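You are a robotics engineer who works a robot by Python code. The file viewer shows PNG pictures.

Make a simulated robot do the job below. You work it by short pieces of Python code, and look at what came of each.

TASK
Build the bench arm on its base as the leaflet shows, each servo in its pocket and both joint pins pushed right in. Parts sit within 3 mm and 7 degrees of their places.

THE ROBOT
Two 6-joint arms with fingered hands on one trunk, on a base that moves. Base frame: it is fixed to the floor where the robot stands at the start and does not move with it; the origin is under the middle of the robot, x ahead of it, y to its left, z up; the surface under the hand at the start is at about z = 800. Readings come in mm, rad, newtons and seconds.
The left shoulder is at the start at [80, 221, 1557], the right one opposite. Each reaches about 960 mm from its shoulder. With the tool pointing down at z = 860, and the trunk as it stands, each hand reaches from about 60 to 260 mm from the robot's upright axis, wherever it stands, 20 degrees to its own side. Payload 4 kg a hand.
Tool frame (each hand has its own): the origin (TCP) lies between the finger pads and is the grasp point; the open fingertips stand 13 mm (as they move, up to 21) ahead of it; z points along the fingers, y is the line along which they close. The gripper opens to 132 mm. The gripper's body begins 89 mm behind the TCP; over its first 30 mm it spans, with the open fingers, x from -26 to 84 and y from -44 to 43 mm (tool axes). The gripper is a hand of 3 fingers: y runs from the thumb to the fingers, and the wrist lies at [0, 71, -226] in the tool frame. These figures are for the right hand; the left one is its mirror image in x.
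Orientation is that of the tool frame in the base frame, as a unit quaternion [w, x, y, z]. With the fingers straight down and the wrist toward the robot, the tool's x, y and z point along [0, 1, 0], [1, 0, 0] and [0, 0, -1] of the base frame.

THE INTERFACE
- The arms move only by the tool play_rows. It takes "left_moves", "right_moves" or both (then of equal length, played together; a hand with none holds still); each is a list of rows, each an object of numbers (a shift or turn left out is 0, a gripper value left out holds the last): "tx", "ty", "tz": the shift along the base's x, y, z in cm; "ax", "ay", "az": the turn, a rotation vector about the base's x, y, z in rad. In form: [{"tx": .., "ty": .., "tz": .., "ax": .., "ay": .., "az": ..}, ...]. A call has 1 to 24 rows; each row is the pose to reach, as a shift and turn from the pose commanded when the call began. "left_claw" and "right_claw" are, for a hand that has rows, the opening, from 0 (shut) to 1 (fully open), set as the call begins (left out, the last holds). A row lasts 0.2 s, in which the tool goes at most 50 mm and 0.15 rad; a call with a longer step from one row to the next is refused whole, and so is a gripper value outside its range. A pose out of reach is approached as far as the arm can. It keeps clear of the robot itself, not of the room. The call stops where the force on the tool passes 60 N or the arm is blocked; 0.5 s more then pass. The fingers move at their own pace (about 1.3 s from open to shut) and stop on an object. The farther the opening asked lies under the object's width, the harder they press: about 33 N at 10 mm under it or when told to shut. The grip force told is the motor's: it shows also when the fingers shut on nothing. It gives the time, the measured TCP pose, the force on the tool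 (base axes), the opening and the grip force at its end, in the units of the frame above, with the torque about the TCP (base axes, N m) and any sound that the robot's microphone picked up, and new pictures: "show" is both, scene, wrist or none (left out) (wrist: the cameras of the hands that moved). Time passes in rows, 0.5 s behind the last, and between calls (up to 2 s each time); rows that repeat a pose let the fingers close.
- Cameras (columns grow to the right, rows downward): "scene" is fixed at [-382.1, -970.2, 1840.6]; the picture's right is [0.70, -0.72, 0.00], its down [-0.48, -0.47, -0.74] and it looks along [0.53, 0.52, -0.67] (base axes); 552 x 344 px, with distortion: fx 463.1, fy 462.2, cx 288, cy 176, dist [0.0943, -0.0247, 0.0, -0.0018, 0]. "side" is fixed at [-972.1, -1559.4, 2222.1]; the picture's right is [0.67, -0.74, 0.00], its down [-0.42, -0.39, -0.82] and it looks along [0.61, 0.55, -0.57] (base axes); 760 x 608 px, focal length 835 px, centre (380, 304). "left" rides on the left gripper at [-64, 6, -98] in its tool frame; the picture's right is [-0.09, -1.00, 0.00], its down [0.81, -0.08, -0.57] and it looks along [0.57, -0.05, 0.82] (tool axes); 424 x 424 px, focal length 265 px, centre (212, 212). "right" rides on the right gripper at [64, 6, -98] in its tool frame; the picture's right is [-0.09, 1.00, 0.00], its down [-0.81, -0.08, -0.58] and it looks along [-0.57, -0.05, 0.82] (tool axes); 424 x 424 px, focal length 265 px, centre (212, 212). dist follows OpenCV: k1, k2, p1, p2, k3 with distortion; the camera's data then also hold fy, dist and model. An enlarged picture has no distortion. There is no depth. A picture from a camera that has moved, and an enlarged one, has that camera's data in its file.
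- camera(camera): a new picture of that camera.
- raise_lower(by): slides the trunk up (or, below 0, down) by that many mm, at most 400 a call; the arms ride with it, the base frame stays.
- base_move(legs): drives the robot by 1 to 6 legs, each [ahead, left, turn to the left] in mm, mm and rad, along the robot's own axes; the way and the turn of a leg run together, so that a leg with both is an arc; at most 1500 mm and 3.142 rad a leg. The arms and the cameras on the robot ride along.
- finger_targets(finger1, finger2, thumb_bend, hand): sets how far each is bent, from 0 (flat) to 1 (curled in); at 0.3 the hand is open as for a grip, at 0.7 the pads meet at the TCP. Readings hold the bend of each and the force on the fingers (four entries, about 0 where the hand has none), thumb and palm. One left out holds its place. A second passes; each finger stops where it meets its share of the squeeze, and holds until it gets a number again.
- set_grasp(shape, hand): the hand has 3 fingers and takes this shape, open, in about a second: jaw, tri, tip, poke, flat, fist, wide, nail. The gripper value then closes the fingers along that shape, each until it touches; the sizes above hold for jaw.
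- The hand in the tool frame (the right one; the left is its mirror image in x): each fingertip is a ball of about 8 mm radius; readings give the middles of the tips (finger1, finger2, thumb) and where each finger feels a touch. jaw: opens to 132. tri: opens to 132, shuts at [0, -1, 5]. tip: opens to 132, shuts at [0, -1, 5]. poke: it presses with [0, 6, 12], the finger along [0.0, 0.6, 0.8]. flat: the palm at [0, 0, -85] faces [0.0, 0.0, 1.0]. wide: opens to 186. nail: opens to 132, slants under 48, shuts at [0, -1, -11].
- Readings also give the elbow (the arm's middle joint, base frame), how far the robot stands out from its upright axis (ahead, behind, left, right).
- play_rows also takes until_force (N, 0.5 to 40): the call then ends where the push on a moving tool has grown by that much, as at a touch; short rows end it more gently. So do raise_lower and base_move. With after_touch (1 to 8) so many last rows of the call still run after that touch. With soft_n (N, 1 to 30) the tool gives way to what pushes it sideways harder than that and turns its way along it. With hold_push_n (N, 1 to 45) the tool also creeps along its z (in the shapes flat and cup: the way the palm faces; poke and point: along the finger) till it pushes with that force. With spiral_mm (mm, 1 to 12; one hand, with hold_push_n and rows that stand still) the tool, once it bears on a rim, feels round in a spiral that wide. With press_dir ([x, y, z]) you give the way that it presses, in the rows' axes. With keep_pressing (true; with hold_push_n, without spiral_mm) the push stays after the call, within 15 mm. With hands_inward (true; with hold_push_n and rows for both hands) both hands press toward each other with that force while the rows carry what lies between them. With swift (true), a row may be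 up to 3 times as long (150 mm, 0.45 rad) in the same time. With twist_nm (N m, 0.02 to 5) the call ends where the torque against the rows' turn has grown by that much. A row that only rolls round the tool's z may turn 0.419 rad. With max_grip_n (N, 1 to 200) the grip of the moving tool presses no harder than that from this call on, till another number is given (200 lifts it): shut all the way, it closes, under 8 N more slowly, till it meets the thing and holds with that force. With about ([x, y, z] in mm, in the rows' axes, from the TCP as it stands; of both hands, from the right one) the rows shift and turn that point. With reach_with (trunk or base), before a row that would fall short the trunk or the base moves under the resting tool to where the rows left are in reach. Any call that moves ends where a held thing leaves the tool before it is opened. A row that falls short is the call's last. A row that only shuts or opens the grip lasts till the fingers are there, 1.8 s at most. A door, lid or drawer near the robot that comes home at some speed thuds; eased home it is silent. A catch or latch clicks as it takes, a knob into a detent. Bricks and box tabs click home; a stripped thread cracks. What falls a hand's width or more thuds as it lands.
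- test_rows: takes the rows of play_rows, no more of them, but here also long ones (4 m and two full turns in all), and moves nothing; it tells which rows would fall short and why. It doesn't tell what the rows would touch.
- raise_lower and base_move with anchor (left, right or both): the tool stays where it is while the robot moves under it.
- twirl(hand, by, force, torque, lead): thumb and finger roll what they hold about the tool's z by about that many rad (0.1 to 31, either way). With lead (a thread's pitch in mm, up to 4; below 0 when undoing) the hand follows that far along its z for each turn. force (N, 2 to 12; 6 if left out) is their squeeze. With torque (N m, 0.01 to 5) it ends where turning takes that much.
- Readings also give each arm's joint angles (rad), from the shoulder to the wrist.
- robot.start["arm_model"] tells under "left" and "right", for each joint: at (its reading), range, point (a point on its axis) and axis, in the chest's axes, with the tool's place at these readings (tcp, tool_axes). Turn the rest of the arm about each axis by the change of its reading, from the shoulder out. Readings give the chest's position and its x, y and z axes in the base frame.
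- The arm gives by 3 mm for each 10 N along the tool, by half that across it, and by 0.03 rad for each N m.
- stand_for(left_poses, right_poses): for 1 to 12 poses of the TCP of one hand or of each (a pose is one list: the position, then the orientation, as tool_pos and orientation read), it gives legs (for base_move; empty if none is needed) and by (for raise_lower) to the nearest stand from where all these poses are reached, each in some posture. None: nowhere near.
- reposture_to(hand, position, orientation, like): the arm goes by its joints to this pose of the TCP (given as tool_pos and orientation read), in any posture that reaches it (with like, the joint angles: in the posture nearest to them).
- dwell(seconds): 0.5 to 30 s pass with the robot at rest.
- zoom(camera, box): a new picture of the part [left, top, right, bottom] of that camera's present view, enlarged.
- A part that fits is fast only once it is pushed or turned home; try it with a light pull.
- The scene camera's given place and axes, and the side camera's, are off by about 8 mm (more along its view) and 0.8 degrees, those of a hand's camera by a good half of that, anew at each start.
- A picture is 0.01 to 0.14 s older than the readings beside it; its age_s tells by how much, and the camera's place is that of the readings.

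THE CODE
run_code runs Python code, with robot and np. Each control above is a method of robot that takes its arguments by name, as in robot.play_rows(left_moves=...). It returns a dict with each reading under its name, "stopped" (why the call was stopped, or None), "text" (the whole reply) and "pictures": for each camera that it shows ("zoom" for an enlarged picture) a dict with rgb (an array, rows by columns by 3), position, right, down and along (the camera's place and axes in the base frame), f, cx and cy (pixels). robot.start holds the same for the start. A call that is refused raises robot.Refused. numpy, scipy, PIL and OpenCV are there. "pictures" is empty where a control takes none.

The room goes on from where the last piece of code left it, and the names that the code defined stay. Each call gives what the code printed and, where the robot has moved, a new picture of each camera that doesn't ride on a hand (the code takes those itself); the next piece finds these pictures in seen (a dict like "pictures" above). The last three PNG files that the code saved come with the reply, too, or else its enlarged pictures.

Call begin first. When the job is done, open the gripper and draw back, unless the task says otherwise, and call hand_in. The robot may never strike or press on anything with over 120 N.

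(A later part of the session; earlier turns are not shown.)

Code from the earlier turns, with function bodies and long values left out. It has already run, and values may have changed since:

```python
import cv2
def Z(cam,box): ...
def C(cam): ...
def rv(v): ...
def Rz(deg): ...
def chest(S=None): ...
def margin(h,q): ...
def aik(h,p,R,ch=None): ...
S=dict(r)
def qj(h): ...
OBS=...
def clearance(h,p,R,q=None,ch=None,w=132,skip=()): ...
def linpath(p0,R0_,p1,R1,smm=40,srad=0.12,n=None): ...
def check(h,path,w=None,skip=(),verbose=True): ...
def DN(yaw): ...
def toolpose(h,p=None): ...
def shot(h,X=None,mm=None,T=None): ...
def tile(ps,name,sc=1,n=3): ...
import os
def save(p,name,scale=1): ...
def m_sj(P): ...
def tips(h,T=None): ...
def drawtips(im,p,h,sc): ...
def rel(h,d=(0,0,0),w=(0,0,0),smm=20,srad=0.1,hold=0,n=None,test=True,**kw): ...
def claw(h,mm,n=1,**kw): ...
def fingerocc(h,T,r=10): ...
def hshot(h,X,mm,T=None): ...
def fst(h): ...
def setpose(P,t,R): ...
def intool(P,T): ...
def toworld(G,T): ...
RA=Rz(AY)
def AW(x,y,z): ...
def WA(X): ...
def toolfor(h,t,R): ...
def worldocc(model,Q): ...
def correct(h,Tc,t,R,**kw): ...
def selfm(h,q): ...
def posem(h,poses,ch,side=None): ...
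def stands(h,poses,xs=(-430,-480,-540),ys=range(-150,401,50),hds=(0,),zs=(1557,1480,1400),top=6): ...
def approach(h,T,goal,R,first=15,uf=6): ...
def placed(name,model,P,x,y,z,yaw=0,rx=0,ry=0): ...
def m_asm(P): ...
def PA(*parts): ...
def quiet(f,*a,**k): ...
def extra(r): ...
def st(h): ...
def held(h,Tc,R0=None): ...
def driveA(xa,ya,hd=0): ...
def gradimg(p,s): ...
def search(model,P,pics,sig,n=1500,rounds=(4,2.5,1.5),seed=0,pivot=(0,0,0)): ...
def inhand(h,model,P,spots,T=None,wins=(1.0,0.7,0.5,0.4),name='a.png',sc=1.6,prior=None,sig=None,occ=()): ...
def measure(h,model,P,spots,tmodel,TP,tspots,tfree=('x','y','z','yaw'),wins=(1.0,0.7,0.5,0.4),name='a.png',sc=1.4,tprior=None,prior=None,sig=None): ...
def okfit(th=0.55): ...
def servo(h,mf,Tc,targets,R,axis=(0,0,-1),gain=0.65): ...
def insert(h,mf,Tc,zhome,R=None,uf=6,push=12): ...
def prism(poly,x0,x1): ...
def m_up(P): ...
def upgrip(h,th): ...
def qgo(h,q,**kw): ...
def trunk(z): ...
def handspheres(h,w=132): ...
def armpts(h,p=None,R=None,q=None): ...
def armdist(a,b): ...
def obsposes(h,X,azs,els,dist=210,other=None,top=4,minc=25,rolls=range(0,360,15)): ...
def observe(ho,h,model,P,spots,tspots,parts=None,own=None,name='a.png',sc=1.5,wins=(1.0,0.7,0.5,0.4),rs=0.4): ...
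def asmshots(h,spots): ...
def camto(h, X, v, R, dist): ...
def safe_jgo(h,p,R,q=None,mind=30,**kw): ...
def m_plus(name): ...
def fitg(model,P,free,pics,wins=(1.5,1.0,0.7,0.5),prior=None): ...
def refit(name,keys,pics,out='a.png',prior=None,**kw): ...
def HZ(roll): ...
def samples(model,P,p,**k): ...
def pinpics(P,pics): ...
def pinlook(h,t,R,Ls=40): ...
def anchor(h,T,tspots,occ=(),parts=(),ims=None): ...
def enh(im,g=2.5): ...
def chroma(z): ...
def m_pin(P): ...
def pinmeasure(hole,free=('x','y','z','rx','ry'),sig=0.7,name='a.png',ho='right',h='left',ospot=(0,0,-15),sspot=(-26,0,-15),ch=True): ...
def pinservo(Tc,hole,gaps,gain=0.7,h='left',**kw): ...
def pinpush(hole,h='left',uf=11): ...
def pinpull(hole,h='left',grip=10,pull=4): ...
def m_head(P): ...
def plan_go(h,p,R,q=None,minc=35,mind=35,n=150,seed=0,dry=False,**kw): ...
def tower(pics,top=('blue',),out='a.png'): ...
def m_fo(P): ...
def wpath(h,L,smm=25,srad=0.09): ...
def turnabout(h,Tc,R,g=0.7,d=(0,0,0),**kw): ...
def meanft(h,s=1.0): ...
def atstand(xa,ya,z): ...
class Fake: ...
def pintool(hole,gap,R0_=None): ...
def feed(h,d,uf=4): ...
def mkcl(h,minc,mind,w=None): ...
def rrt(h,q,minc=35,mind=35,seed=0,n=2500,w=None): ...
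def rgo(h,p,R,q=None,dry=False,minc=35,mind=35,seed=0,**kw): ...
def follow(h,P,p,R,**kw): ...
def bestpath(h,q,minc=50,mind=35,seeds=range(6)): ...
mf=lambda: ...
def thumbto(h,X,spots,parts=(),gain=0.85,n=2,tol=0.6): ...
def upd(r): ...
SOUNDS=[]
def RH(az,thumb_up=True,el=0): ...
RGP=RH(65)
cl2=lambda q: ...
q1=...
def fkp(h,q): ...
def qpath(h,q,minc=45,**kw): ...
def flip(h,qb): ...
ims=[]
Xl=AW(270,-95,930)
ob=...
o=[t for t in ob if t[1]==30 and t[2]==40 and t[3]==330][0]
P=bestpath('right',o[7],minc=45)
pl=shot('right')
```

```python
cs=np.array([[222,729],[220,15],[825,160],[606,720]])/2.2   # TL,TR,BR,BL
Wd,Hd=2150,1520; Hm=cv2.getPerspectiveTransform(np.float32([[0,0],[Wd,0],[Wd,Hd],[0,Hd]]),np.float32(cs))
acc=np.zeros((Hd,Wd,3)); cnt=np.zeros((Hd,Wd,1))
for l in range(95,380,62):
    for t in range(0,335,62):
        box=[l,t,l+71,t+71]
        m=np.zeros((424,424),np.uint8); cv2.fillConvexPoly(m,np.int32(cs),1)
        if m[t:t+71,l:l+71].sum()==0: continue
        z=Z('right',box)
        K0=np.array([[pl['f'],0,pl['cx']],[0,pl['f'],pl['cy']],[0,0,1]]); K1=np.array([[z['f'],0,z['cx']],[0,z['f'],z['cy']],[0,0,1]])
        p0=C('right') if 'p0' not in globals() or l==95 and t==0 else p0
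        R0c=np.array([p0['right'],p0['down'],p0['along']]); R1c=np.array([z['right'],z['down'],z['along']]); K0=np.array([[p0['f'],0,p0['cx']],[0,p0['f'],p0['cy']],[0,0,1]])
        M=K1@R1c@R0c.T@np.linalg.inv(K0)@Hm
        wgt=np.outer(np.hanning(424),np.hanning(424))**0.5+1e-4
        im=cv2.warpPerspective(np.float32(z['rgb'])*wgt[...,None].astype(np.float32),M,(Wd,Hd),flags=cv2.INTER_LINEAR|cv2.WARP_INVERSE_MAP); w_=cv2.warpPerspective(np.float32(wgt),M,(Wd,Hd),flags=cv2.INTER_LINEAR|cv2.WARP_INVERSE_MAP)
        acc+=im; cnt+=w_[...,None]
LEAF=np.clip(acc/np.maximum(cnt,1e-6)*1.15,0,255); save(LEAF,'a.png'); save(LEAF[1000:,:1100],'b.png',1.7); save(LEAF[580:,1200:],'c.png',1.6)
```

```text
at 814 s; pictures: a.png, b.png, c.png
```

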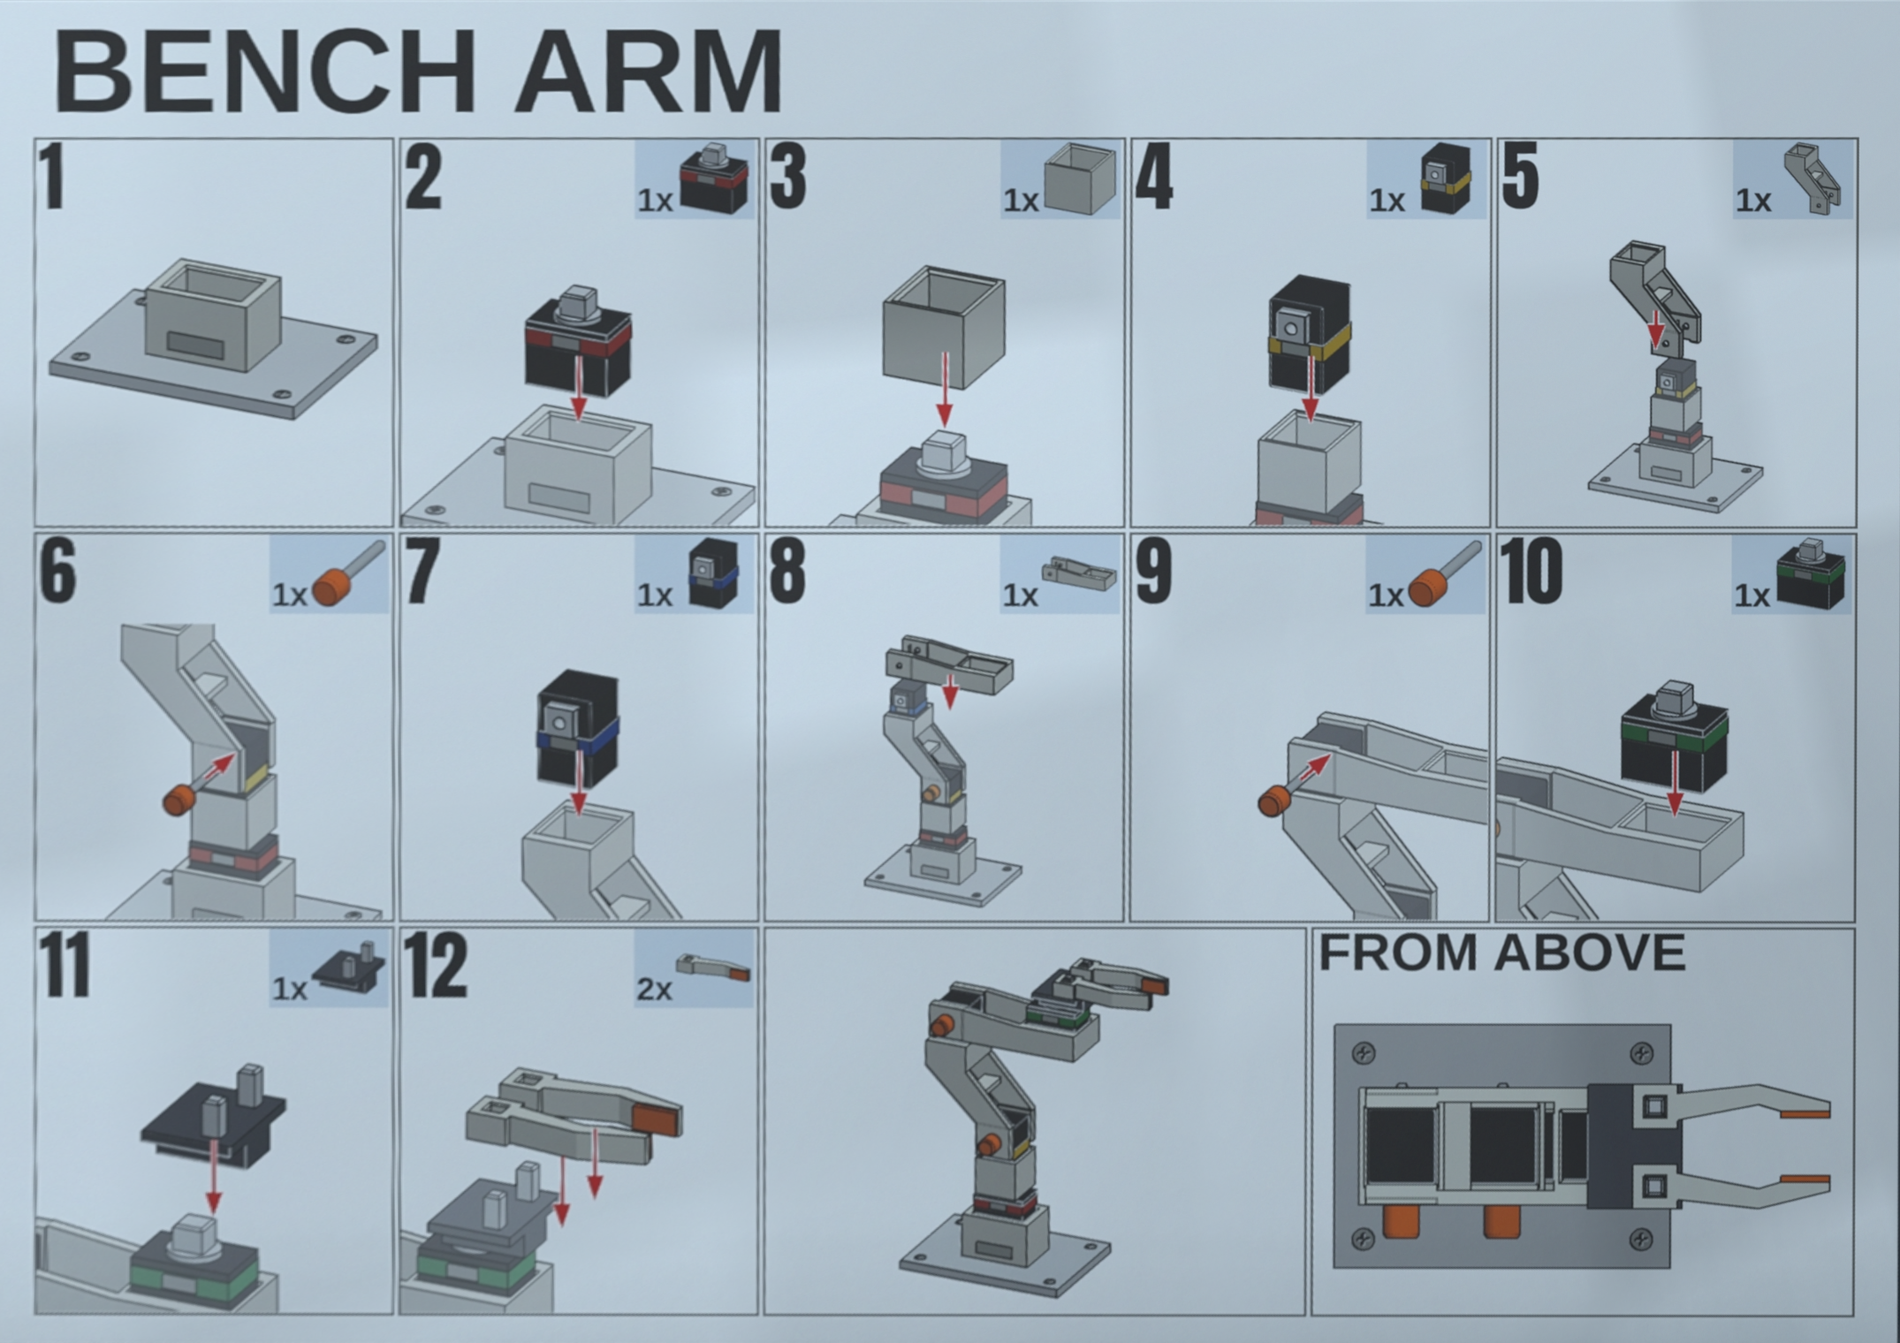

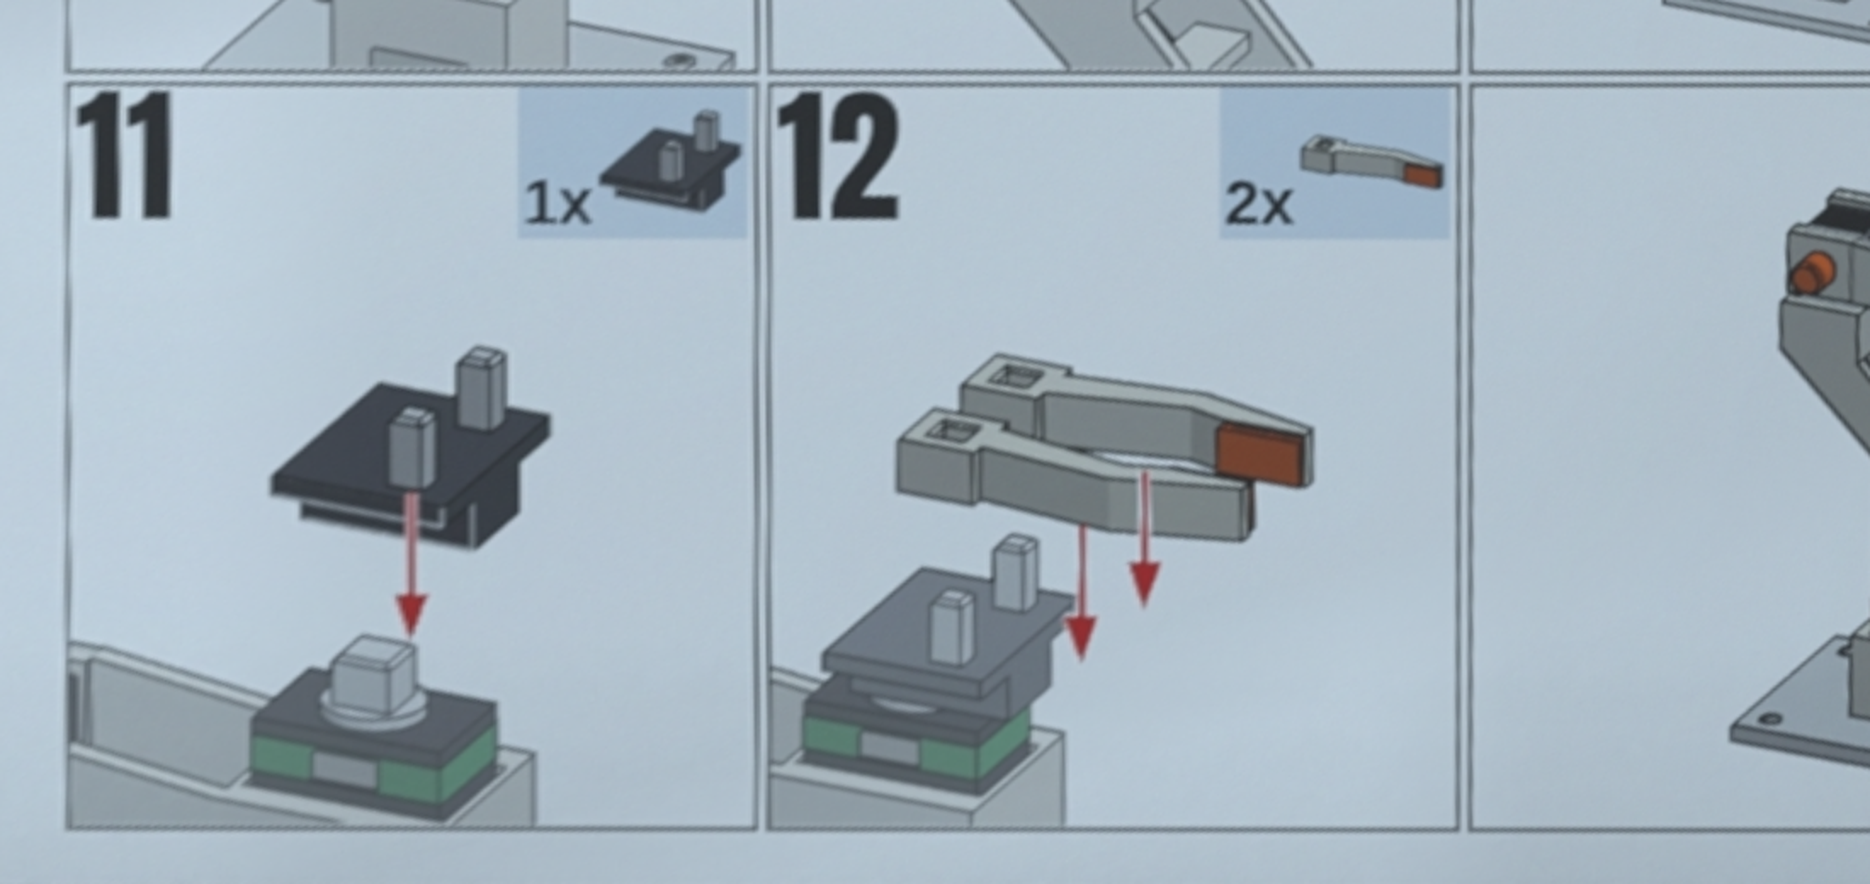

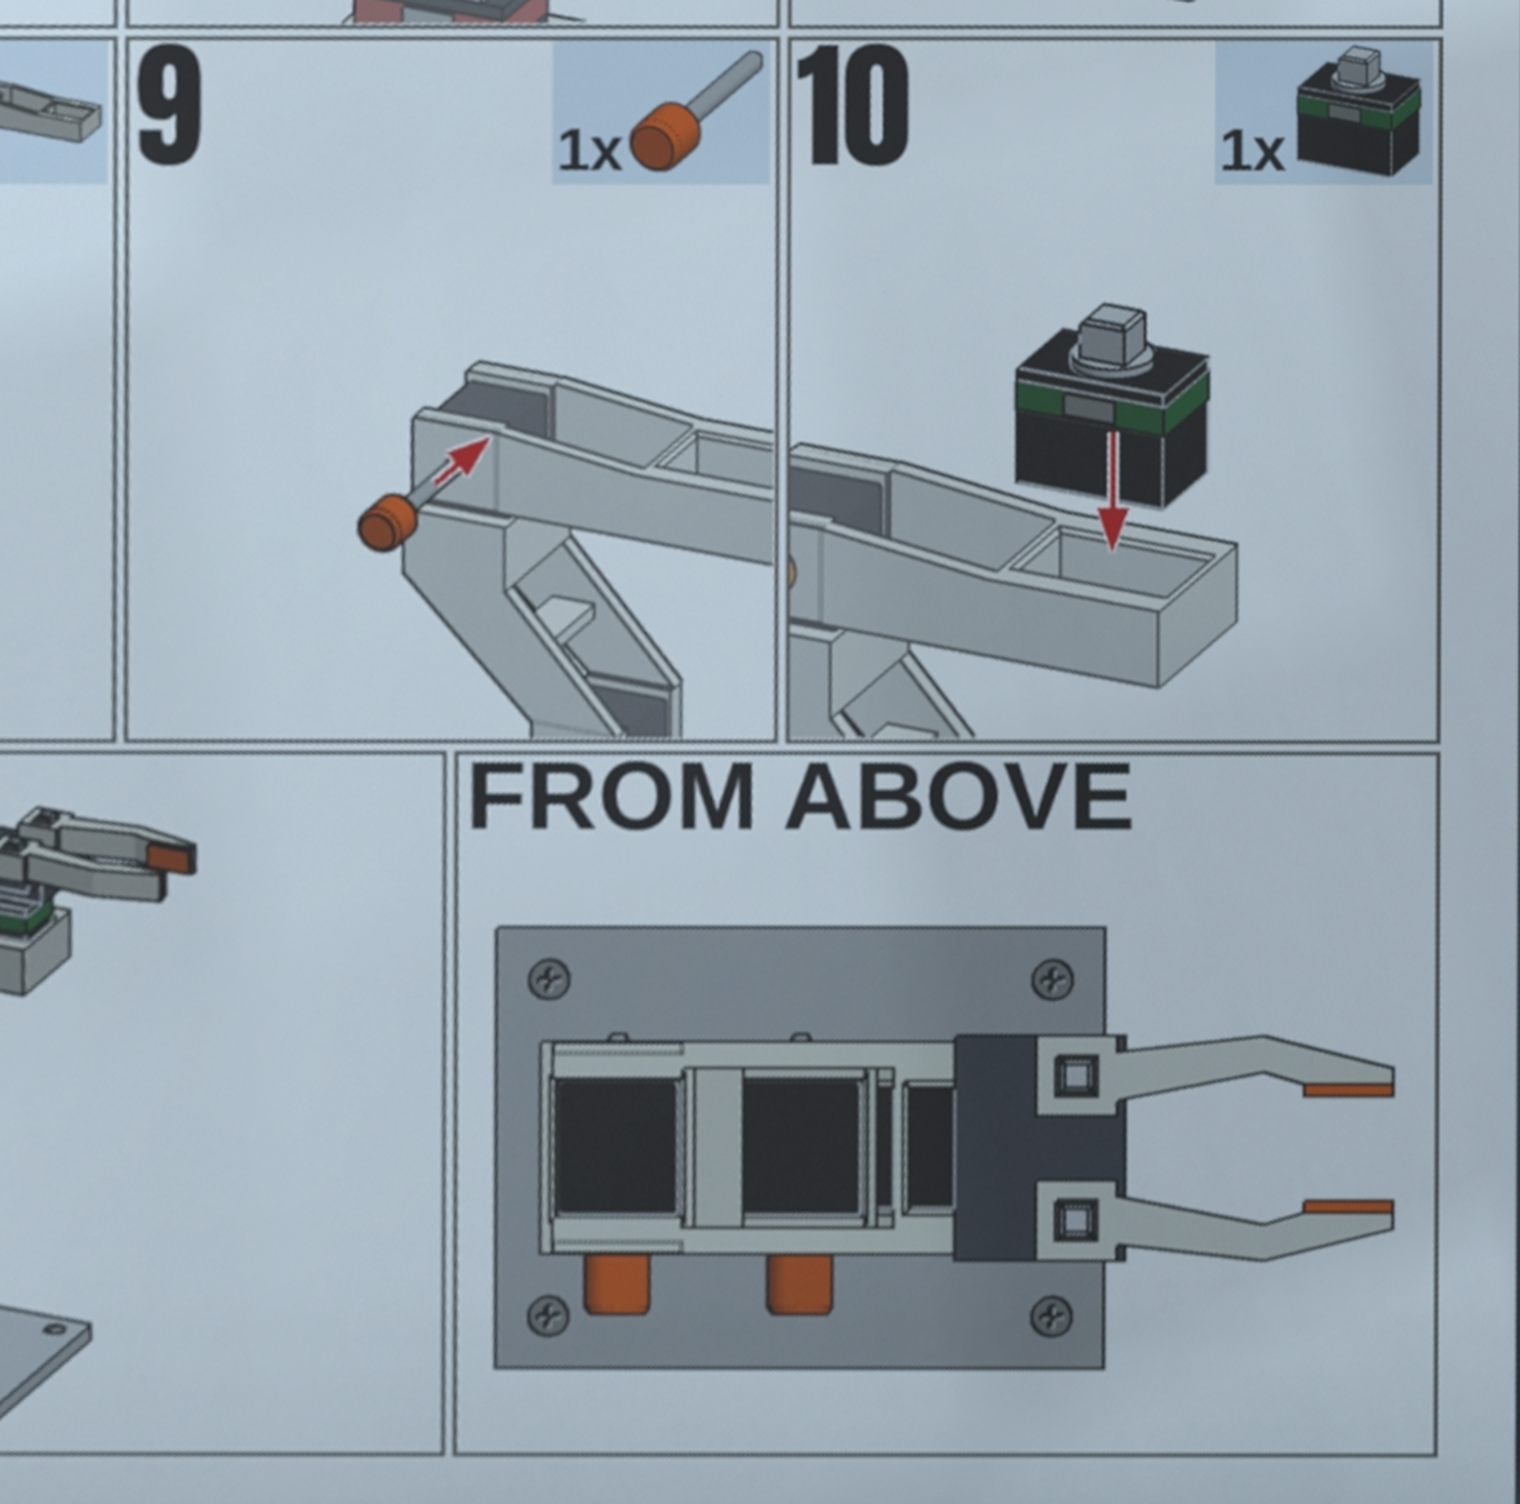

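```python
claw('right',100); RB=DN(165.15)
pB=AW(41-58.5,46,1030+3.7); m,Qs=posem('right',[(pB+[0,0,60],RB),(pB,RB)],chest(),side=-1); print(m,Qs)
print(clearance('right',pB,RB,Qs[1],w=100),armdist(armpts('right',pB,RB,Qs[1]),armpts('left')),armdist(armpts('right',pB+[0,0,60],RB,Qs[0]),armpts('left')))
P=bestpath('right',Qs[0],minc=35,mind=25)
```

```text
0.5161250557130308 [array([-0.93,  0.71,  0.  ,  1.12, -0.55, -1.38, -2.24]), array([-0.93,  0.69,  0.  ,  0.97, -0.57, -1.24, -2.15])]
{'table': 220.70000000000005, 'leaf': 229.9197587885569, 'asm': 4.484229471662237, 'pins': 366.00081773156234, 'wall': 341.23976953581007, 'palm': 190.1063881857578, 'fing2': 528.5256969269528} 59.93075153065577 78.92384972634329
  via [-0.88  0.5   0.    1.48 -0.99 -1.04 -2.14] [  80.  -11. 1183.]
  via [-0.93  0.71  0.    1.12 -0.55 -1.38 -2.24] [ -16.   46. 1093.]
at 815 s; pictures: scene, side
```

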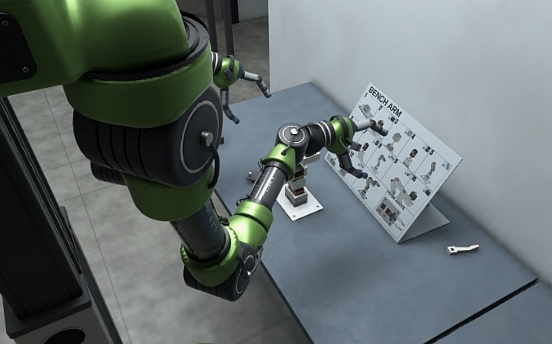

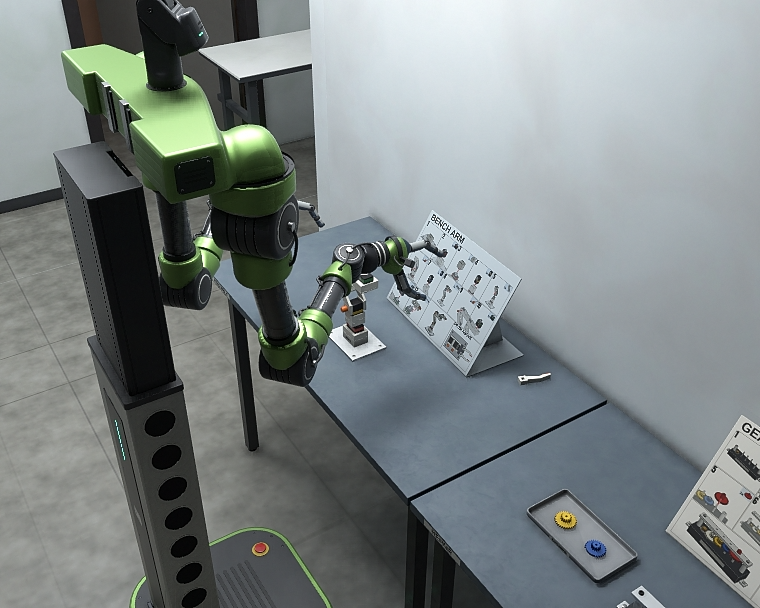

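```python
follow('right',P,pB+[3,0,60],RB)
sp_el=[((0,40,1030),100)]
T=toolpose('right'); Ta=anchor('right',T,sp_el,parts=('fore','blue','upper')); e=AW(43,46,1030)-tips('right',Ta)[2]; print(e@RA)
rel('right',e*[1,1,0],hold=1); rel('right',e*[0,0,1],smm=6,until_force=3,hold=2); st('right')
T=toolpose('right'); Ta=anchor('right',T,sp_el,parts=('fore','blue','upper')); print(WA(tips('right',Ta)))
zt0=hshot('left',AW(-15,46,1030),90); tile([hshot('right',AW(10,46,1030),100),zt0],'a.png',1.5)
```

```text
path n 6 margin 0.86 jump 0.08 qend [-0.88  0.51  0.    1.47 -1.   -1.03 -2.13] {'table': 256, 'leaf': 189, 'asm': 54, 'pins': 491, 'wall': 238, 'palm': 324, 'fing2': 375}
path n 6 margin 0.63 jump 0.09 qend [-0.92  0.72  0.    1.1  -0.55 -1.37 -2.24] {'table': 280, 'leaf': 229, 'asm': 37, 'pins': 400, 'wall': 261, 'palm': 248, 'fing2': 541}
x=0.65±0.04 y=-0.08±0.05 z=-1.32±0.14 yaw=-0.08±0.05 | inl ['437/590'] | nuis max 0.0
[ -0.12  -1.9  -63.57]
right pos [ 353.7 -206.7 1032.8] A [ -16.67   41.91 1032.8 ] yaw 165.3 z [-0.002, -0.007, -1.0] F_A [-0.8  -0.11 -0.2 ] T [0.0, -0.03, 0.01] w 101.4 gf 0.0 q [-0.93  0.68  0.    1.   -0.57 -1.26 -2.16]
x=0.03±0.05 y=-0.95±0.05 z=-0.47±0.09 yaw=-0.09±0.06 | inl ['470/543'] | nuis max 0.0
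[[ -74.97   31.15 1027.02]
 [ -73.76   54.26 1027.17]
 [  42.68   43.73 1028.47]]
at 824 s; pictures: scene, side, a.png
```

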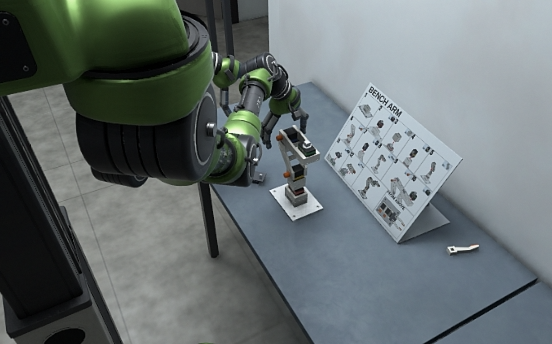

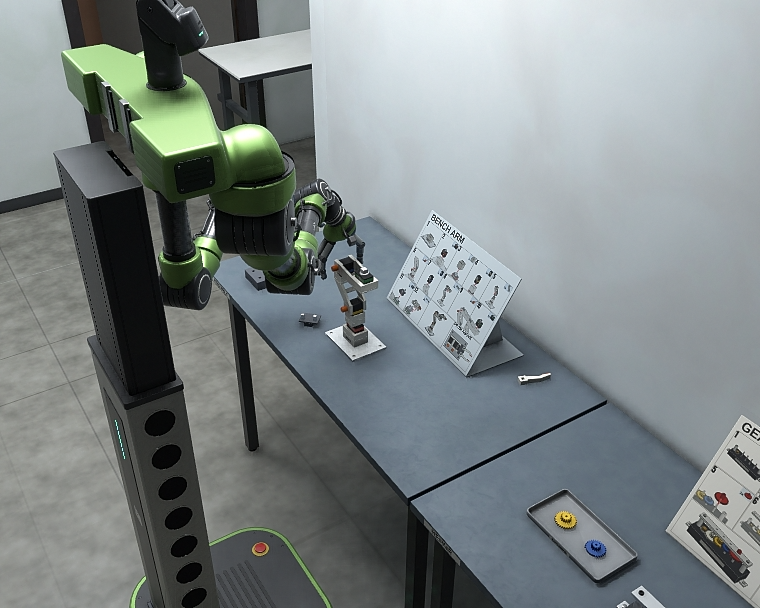

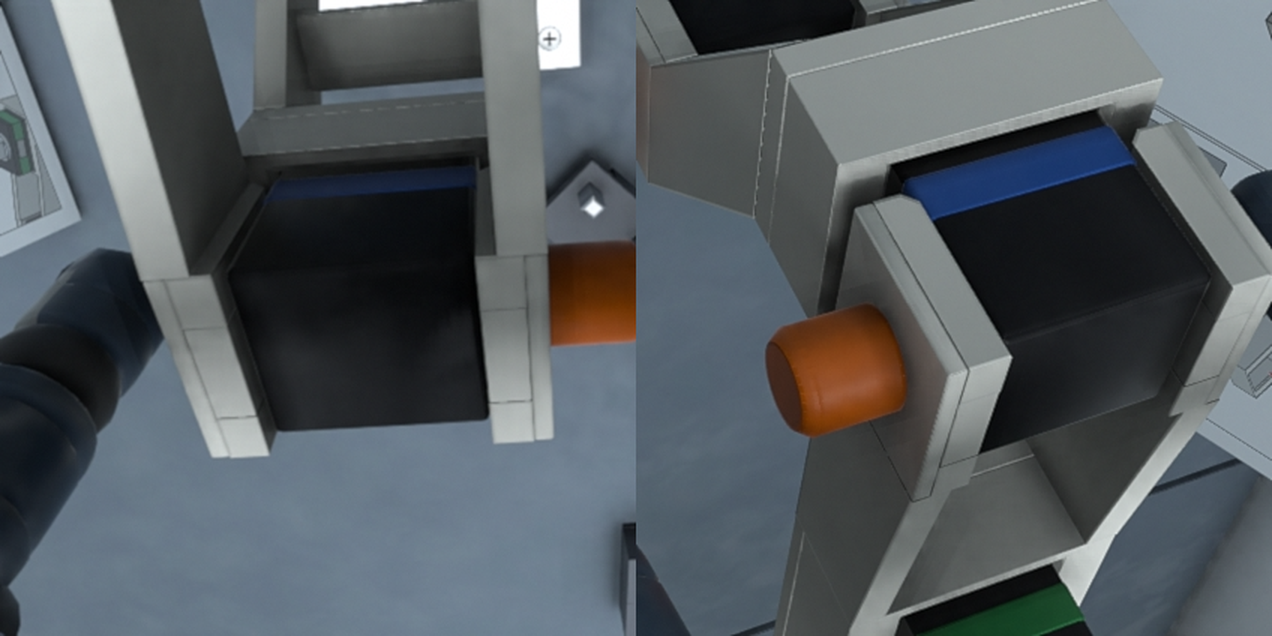

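```python
rel('right',RA@[-2.5,1.8,1.3],hold=2); ZT=[]
for k in range(7):
    rel('right',RA@[-1.0,0,0],hold=1); F,_=meanft('right',0.6); T=toolpose('right'); Ta=quiet(anchor,'right',T,sp_el,parts=('fore','blue','upper')); print(k,WA(tips('right',Ta))[2],S['right_finger forces'][4])
    ZT.append(hshot('right',AW(-28,46,1030),36))
    if F[0]>1.8: break
tile(ZT,'a.png',1,4)
```

```text
meanF_A [ 0.02 -0.28 -0.11] T_A [0.044, -0.009, -0.01]
0 [  40.04   46.7  1029.26] 0.0
  meanF_A [ 0.04  0.47 -0.01] T_A [-0.019, -0.005, 0.0]
1 [  38.89   46.52 1029.13] 0.0
  meanF_A [-0.04 -0.3   0.2 ] T_A [0.012, -0.007, 0.0]
2 [  37.32   46.42 1029.22] 0.0
  meanF_A [ 0.46 -0.18 -0.13] T_A [-0.034, 0.012, -0.02]
3 [  35.81   45.88 1029.44] 0.1
  meanF_A [ 0.42 -0.14 -0.07] T_A [-0.017, -0.015, -0.01]
4 [  34.53   46.23 1029.52] 0.3
  meanF_A [0.49 0.52 0.05] T_A [-0.005, 0.019, -0.01]
5 [  34.52   46.22 1029.5 ] 0.3
  meanF_A [ 0.62 -0.18 -0.08] T_A [0.0, 0.0, -0.03]
6 [  35.91   46.22 1029.58] 0.9
at 833 s; pictures: scene, side, a.png
```

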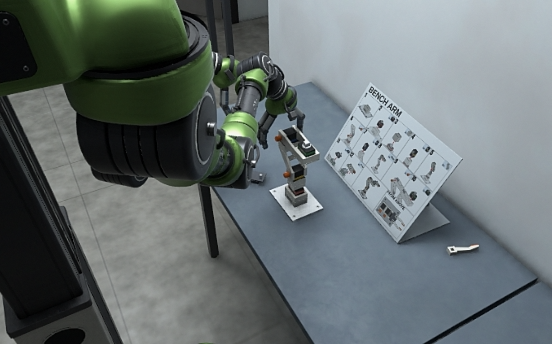

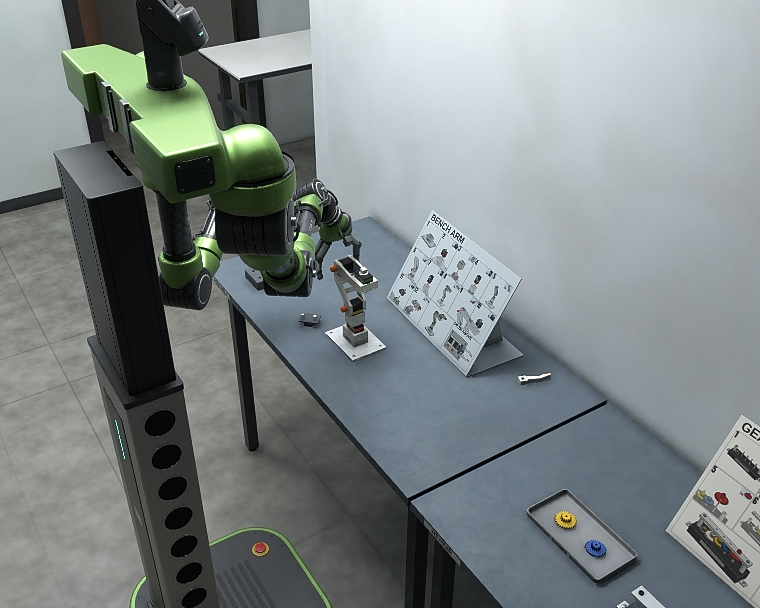

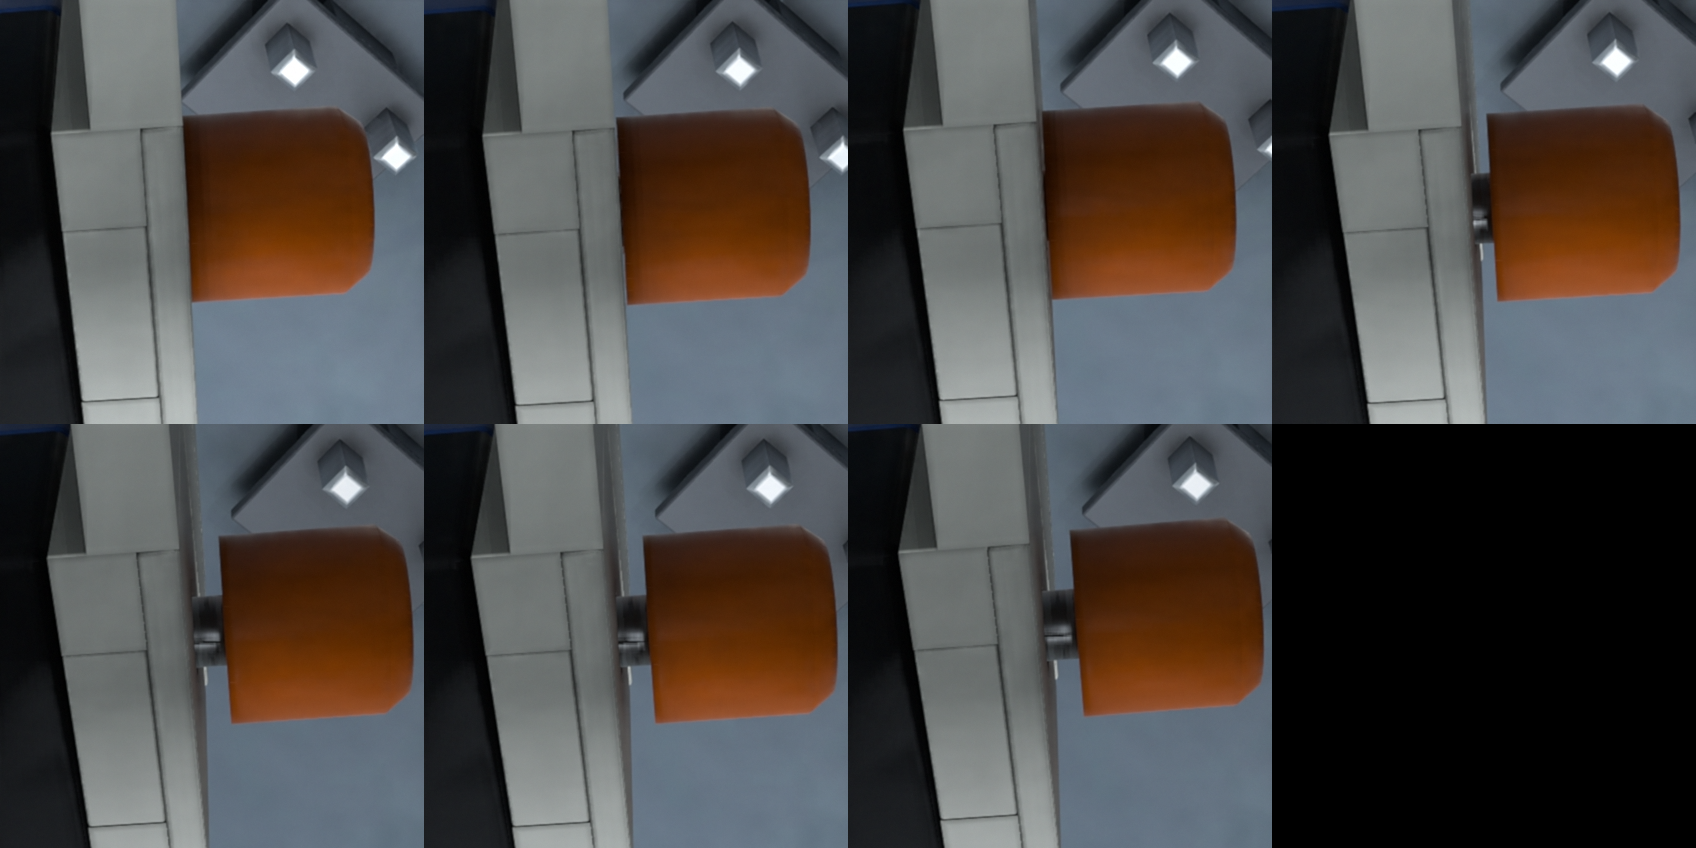

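```python
rel('right',RA@[12,0,0],smm=4); rel('right',RA@[8,12,1.5],smm=6,hold=2)
T=toolpose('right'); Ta=quiet(anchor,'right',T,sp_el,parts=('fore','blue','upper')); print(WA(tips('right',Ta)))
r=rel('right',RA@[16,0,0],smm=1,until_force=4); st('right'); fst('right')
rel('right',RA@[-14,0,0],smm=3); rel('right',RA@[-6,-12,0],smm=6,hold=2)
tile([hshot('right',AW(-28,46,1030),36),hshot('left',AW(-15,46,1030),90)],'a.png',1.4)
for th in(70,80,90):
    R=rv(RA[:,0]*np.radians(th))@DN(165.15); p=AW(-16,0,924)-R[:,2]*3.7
    print(th,[(q,round(min(margin('right',q),q[3]-.45),2),{k:int(v) for k,v in clearance('right',p,R,q,w=100).items() if v<100}) for q in aik('right',p,R)[:2]])
```

```text
[[ -65.03   46.09 1028.87]
 [ -63.79   69.2  1029.02]
 [  52.74   58.33 1030.4 ]]
right pos [ 382.4 -198.4 1033.3] A [   8.95   57.29 1033.3 ] yaw 165.3 z [-0.002, -0.007, -1.0] F_A [-0.05 -0.22 -0.1 ] T [-0.03, -0.01, 0.0] w 100.2 gf 0.0 q [-0.91  0.79  0.    0.8  -0.58 -1.18 -2.13]
  fingers [0.3, 0.0, 0.0, 0.1, 0.0, 0.1] [[11.6, 59.0, 5.7], [-11.5, 57.7, 5.4], [-0.3, -58.8, 4.0]] w 100.2 gf 0.0 F [-0.1, -0.2, -0.1]
70 [(array([-0.55,  0.29,  0.  ,  0.85,  2.07, -0.33,  2.31]), np.float64(0.4), {'table': 76, 'asm': 7}), (array([-0.55,  0.29,  0.  ,  0.85, -1.07,  0.33, -0.83]), np.float64(0.4), {'table': 76, 'asm': 7})]
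80 [(array([-0.53,  0.4 ,  0.  ,  0.53,  2.51, -0.6 ,  1.95]), np.float64(0.08), {'table': 54, 'asm': 7}), (array([-0.53,  0.4 ,  0.  ,  0.53, -0.63,  0.6 , -1.19]), np.float64(0.08), {'table': 54, 'asm': 7})]
90 []
at 841 s; pictures: scene, side, a.png
```

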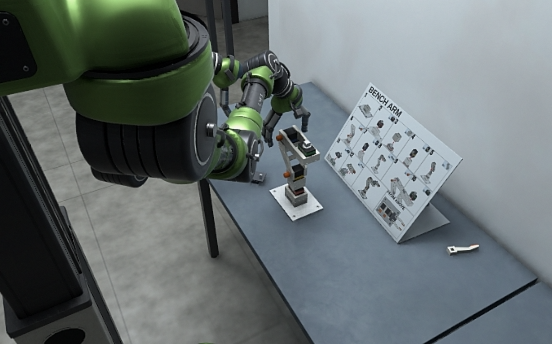

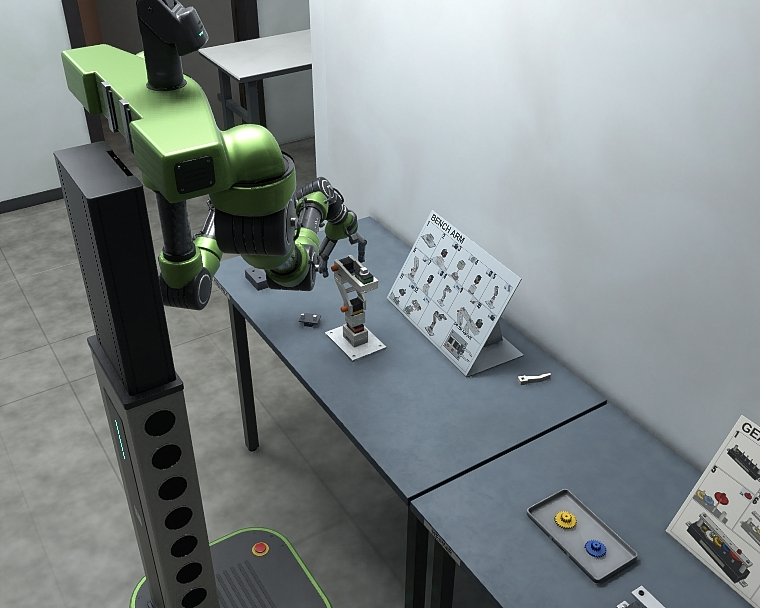

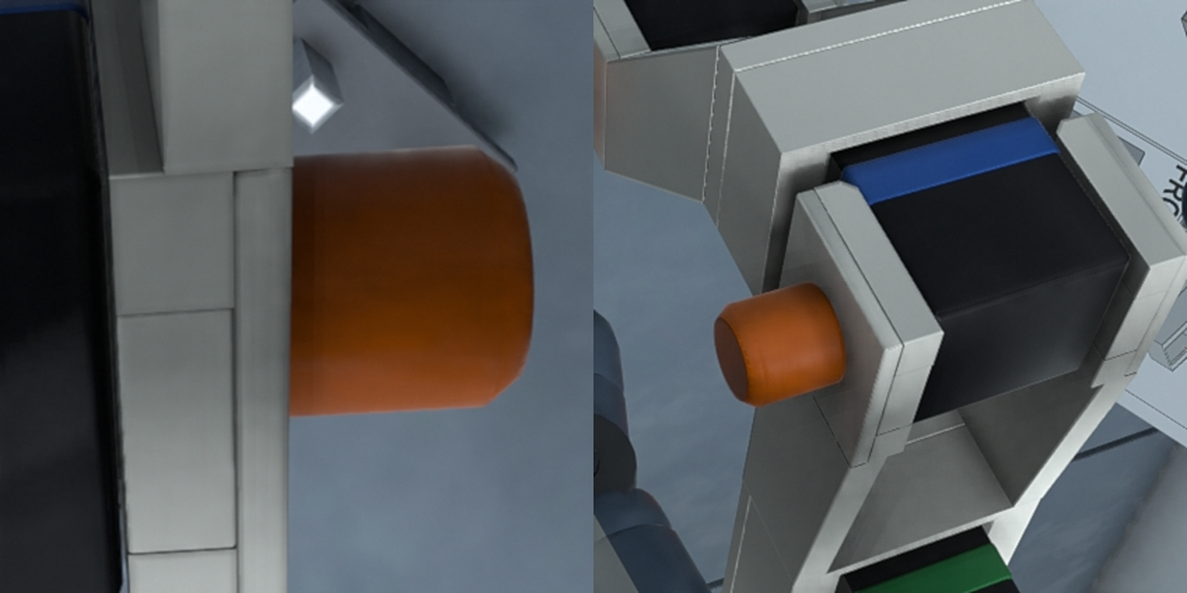

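```python
rel('right',[0,0,45],smm=10); claw('right',28,2)
T=toolpose('right'); Ta=quiet(anchor,'right',T,sp_el,parts=('fore','blue','upper')); e=AW(0.5,46,1066)-Ta[0]; rel('right',e,hold=2,smm=6,until_force=3)
T=toolpose('right'); Ta=quiet(anchor,'right',T,sp_el,parts=('fore','blue','upper')); print(WA(tips('right',Ta)))
e=AW(0.5,46,1066)-Ta[0]; rel('right',e*[1,1,0]*0.8,hold=2)
r=rel('right',[0,0,-16],smm=1,until_force=14); st('right'); fst('right'); print(S['right_touch'],SOUNDS)
zz=hshot('left',AW(-5,46,1035),100)
rel('right',[0,0,12],smm=3); meanft('right'); save(zz,'a.png',1.4)
```

```text
[[ -21.68   34.88 1061.39]
 [ -21.94   57.69 1061.62]
 [  22.89   46.33 1062.69]]
   >> stopped in row 16 (right hand): the force on the tool changed by as much as was asked; the commanded pose now lies on the row's line, as far along as the tool got
STOPPED stopped in row 16 (right hand): the force on the tool changed by as much as was asked; the commanded pose now lies on the row's line, as far along as the tool got
right pos [ 371.6 -205.9 1059.6] A [   0.43   47.27 1059.6 ] yaw 165.2 z [0.002, -0.006, -1.0] F_A [-0.79 -0.52  3.  ] T [0.03, -0.01, 0.01] w 26.0 gf 0.0 q [-0.91  0.73  0.    0.99 -0.56 -1.28 -2.2 ]
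  fingers [0.0, 2.0, 0.0, 0.0, 1.4, 0.1] [[11.4, 22.1, 5.5], [-12.0, 22.1, 6.1], [0.4, -21.2, 5.1]] w 26.0 gf 0.0 F [-0.9, -0.3, 3.0]
[None, [-11.6, 22.2, 15.3], [0.7, -23.9, 14.8]] []
  meanF_A [-0.26 -0.15  0.03] T_A [0.014, 0.024, 0.02]
at 853 s; pictures: scene, side, a.png
```

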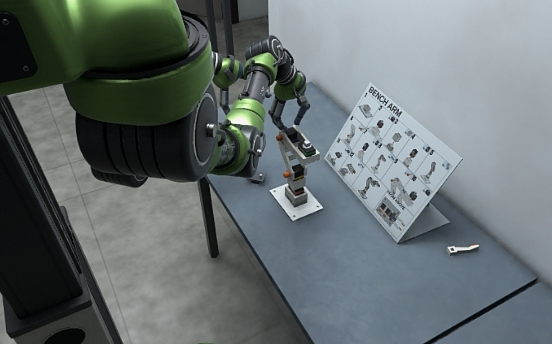

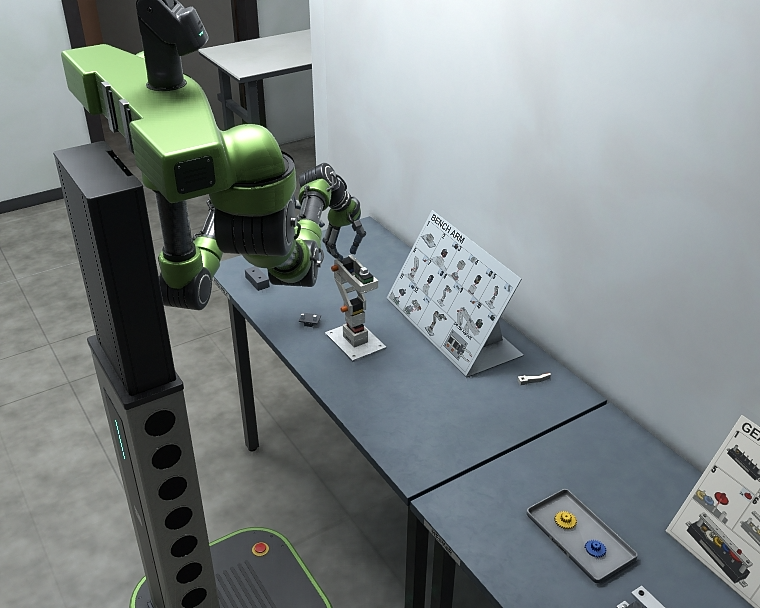

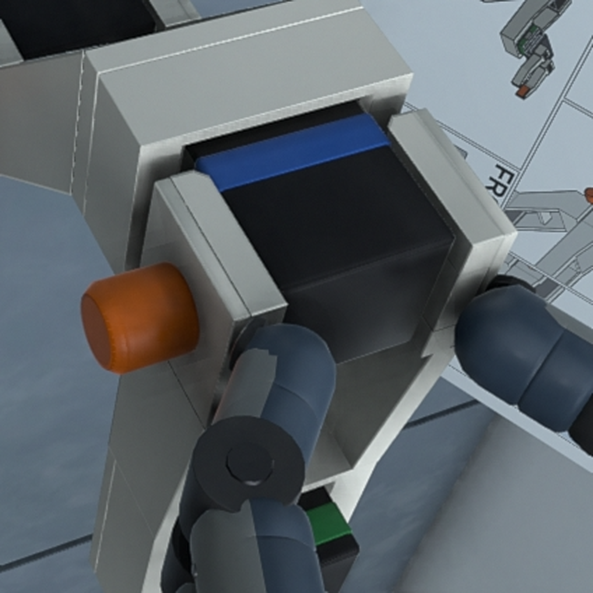

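```python
rel('right',[0,0,40],smm=12)
for h,ths in(('left',(-85,-75,-65,-55)),('right',(55,62,70))):
  for th in ths:
    for ph in(0,12):
        R=Rz(ph*(1 if h=='left' else -1))@rv(RA[:,0]*np.radians(th))@DN(165.15); p=AW(43,0,924)-R@[0,-58.5,3.7]
        print(h,th,ph,[(q,round(float(min(margin(h,q),q[3]-.45)),2),{k:int(v) for k,v in clearance(h,p,R,q,w=100).items() if v<100}) for q in aik(h,p,R)[:2] if q[5]<0])
print(qj('left'),qj('right'))
```

```text
left -85 0 []
left -85 12 [(array([ 0.55,  0.23,  0.  ,  0.72,  1.74, -1.23,  2.45]), 0.27, {'table': 44, 'asm': 4, 'palm': 11})]
left -75 0 [(array([ 0.55,  0.31,  0.  ,  0.74,  1.48, -1.32,  2.48]), 0.29, {'table': 65, 'asm': 7, 'palm': 29})]
left -75 12 [(array([ 0.53,  0.12,  0.  ,  1.01,  1.55, -1.12,  2.58]), 0.43, {'table': 65, 'asm': 1, 'palm': 29})]
left -65 0 [(array([ 0.52,  0.21,  0.  ,  1.03,  1.33, -1.24,  2.59]), 0.41, {'table': 86, 'asm': 2, 'palm': 51})]
left -65 12 [(array([ 0.5 ,  0.05,  0.  ,  1.22,  1.36, -1.04,  2.69]), 0.31, {'table': 86, 'asm': -9, 'palm': 51})]
left -55 0 [(array([ 0.48,  0.13,  0.  ,  1.23,  1.16, -1.18,  2.67]), 0.34, {'asm': -8, 'palm': 73})]
left -55 12 [(array([ 0.45,  0.  ,  0.  ,  1.39,  1.15, -0.98,  2.8 ]), 0.2, {'asm': -21, 'palm': 73})]
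right 55 0 [(array([-0.6 ,  0.25,  0.  ,  1.07,  0.66, -0.26, -2.71]), 0.29, {'asm': -11})]
right 55 12 [(array([-0.71,  0.22,  0.  ,  1.12, -0.52, -0.25, -1.43]), 0.67, {'asm': -17})]
right 62 0 [(array([-0.58,  0.25,  0.  ,  0.99,  1.37, -0.23,  2.93]), 0.07, {'table': 93, 'asm': 2})]
right 62 12 [(array([-0.69,  0.21,  0.  ,  1.05, -0.92, -0.09, -0.95]), 0.6, {'table': 93, 'asm': -3})]
right 70 0 [(array([-0.55,  0.29,  0.  ,  0.85,  2.08, -0.33,  2.3 ]), 0.4, {'table': 76, 'asm': 7})]
right 70 12 [(array([-0.67,  0.23,  0.  ,  0.94, -2.95, -0.15,  1.16]), -0.09, {'table': 76, 'asm': 4})]
[ 0.79 -0.13  0.    2.1   1.   -1.29  2.48] [-0.91  0.74  0.    1.11 -0.54 -1.4  -2.28]
at 854 s; pictures: scene, side
```

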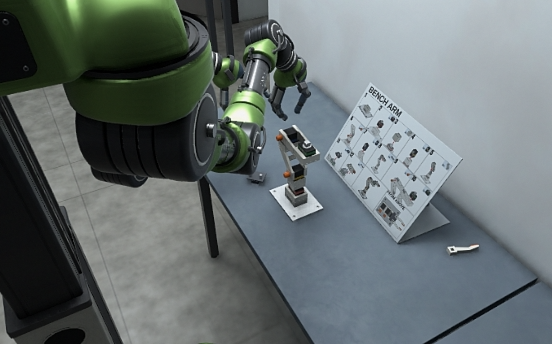

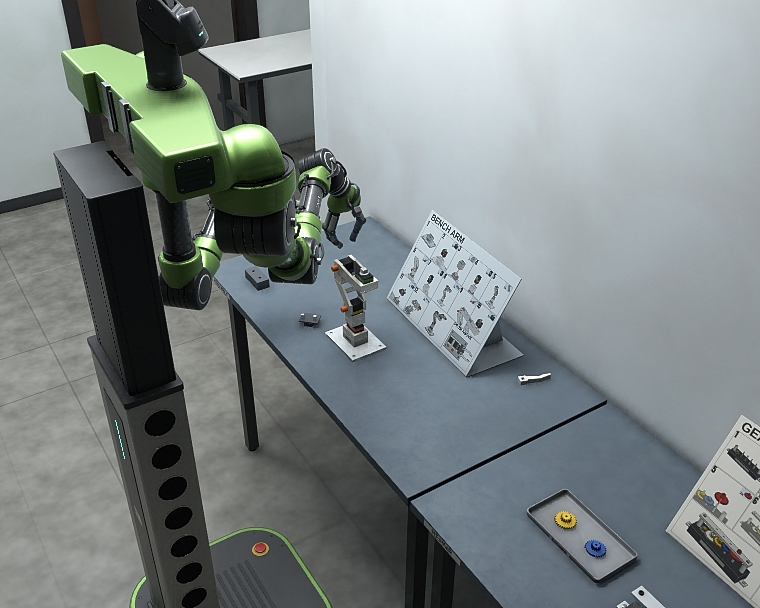

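```python
RN=rv(RA[:,0]*np.radians(-76))@DN(165.15); pN=AW(45,0,924)-RN@[0,-58.5,3.7]; pre1=pN+RA@[0,95,8]
q1=[q for q in aik('left',pre1,RN)[:2] if q[5]<0][0]; print(q1,clearance('left',pre1,RN,q1,w=100))
P=bestpath('left',q1,minc=30); follow('left',P,pre1,RN)
sp_sh=[((0,5,915),100)]; pts_sh=('turret','yellow','upper')
T=toolpose('left'); ims=[]; Ta=anchor('left',T,sp_sh,parts=pts_sh,ims=ims); e=AW(45,0,924)-tips('left',Ta)[2]; print(e@RA)
print(check('left',linpath(T[0],T[1],T[0]+e,T[1],8,0.1)))
tile(ims+[shot('left')],'a.png',1.3)
```

```text
Traceback (most recent call last):
  File "code189", line 2, in <module>
    q1=[q for q in aik('left',pre1,RN)[:2] if q[5]<0][0]; print(q1,clearance('left',pre1,RN,q1,w=100))
       ~~~~~~~~~~~~~~~~~~~~~~~~~~~~~~~~~~~~~~~~~~~~~~^^^
IndexError: list index out of range
at 854 s; pictures: none, as the robot has not moved
```

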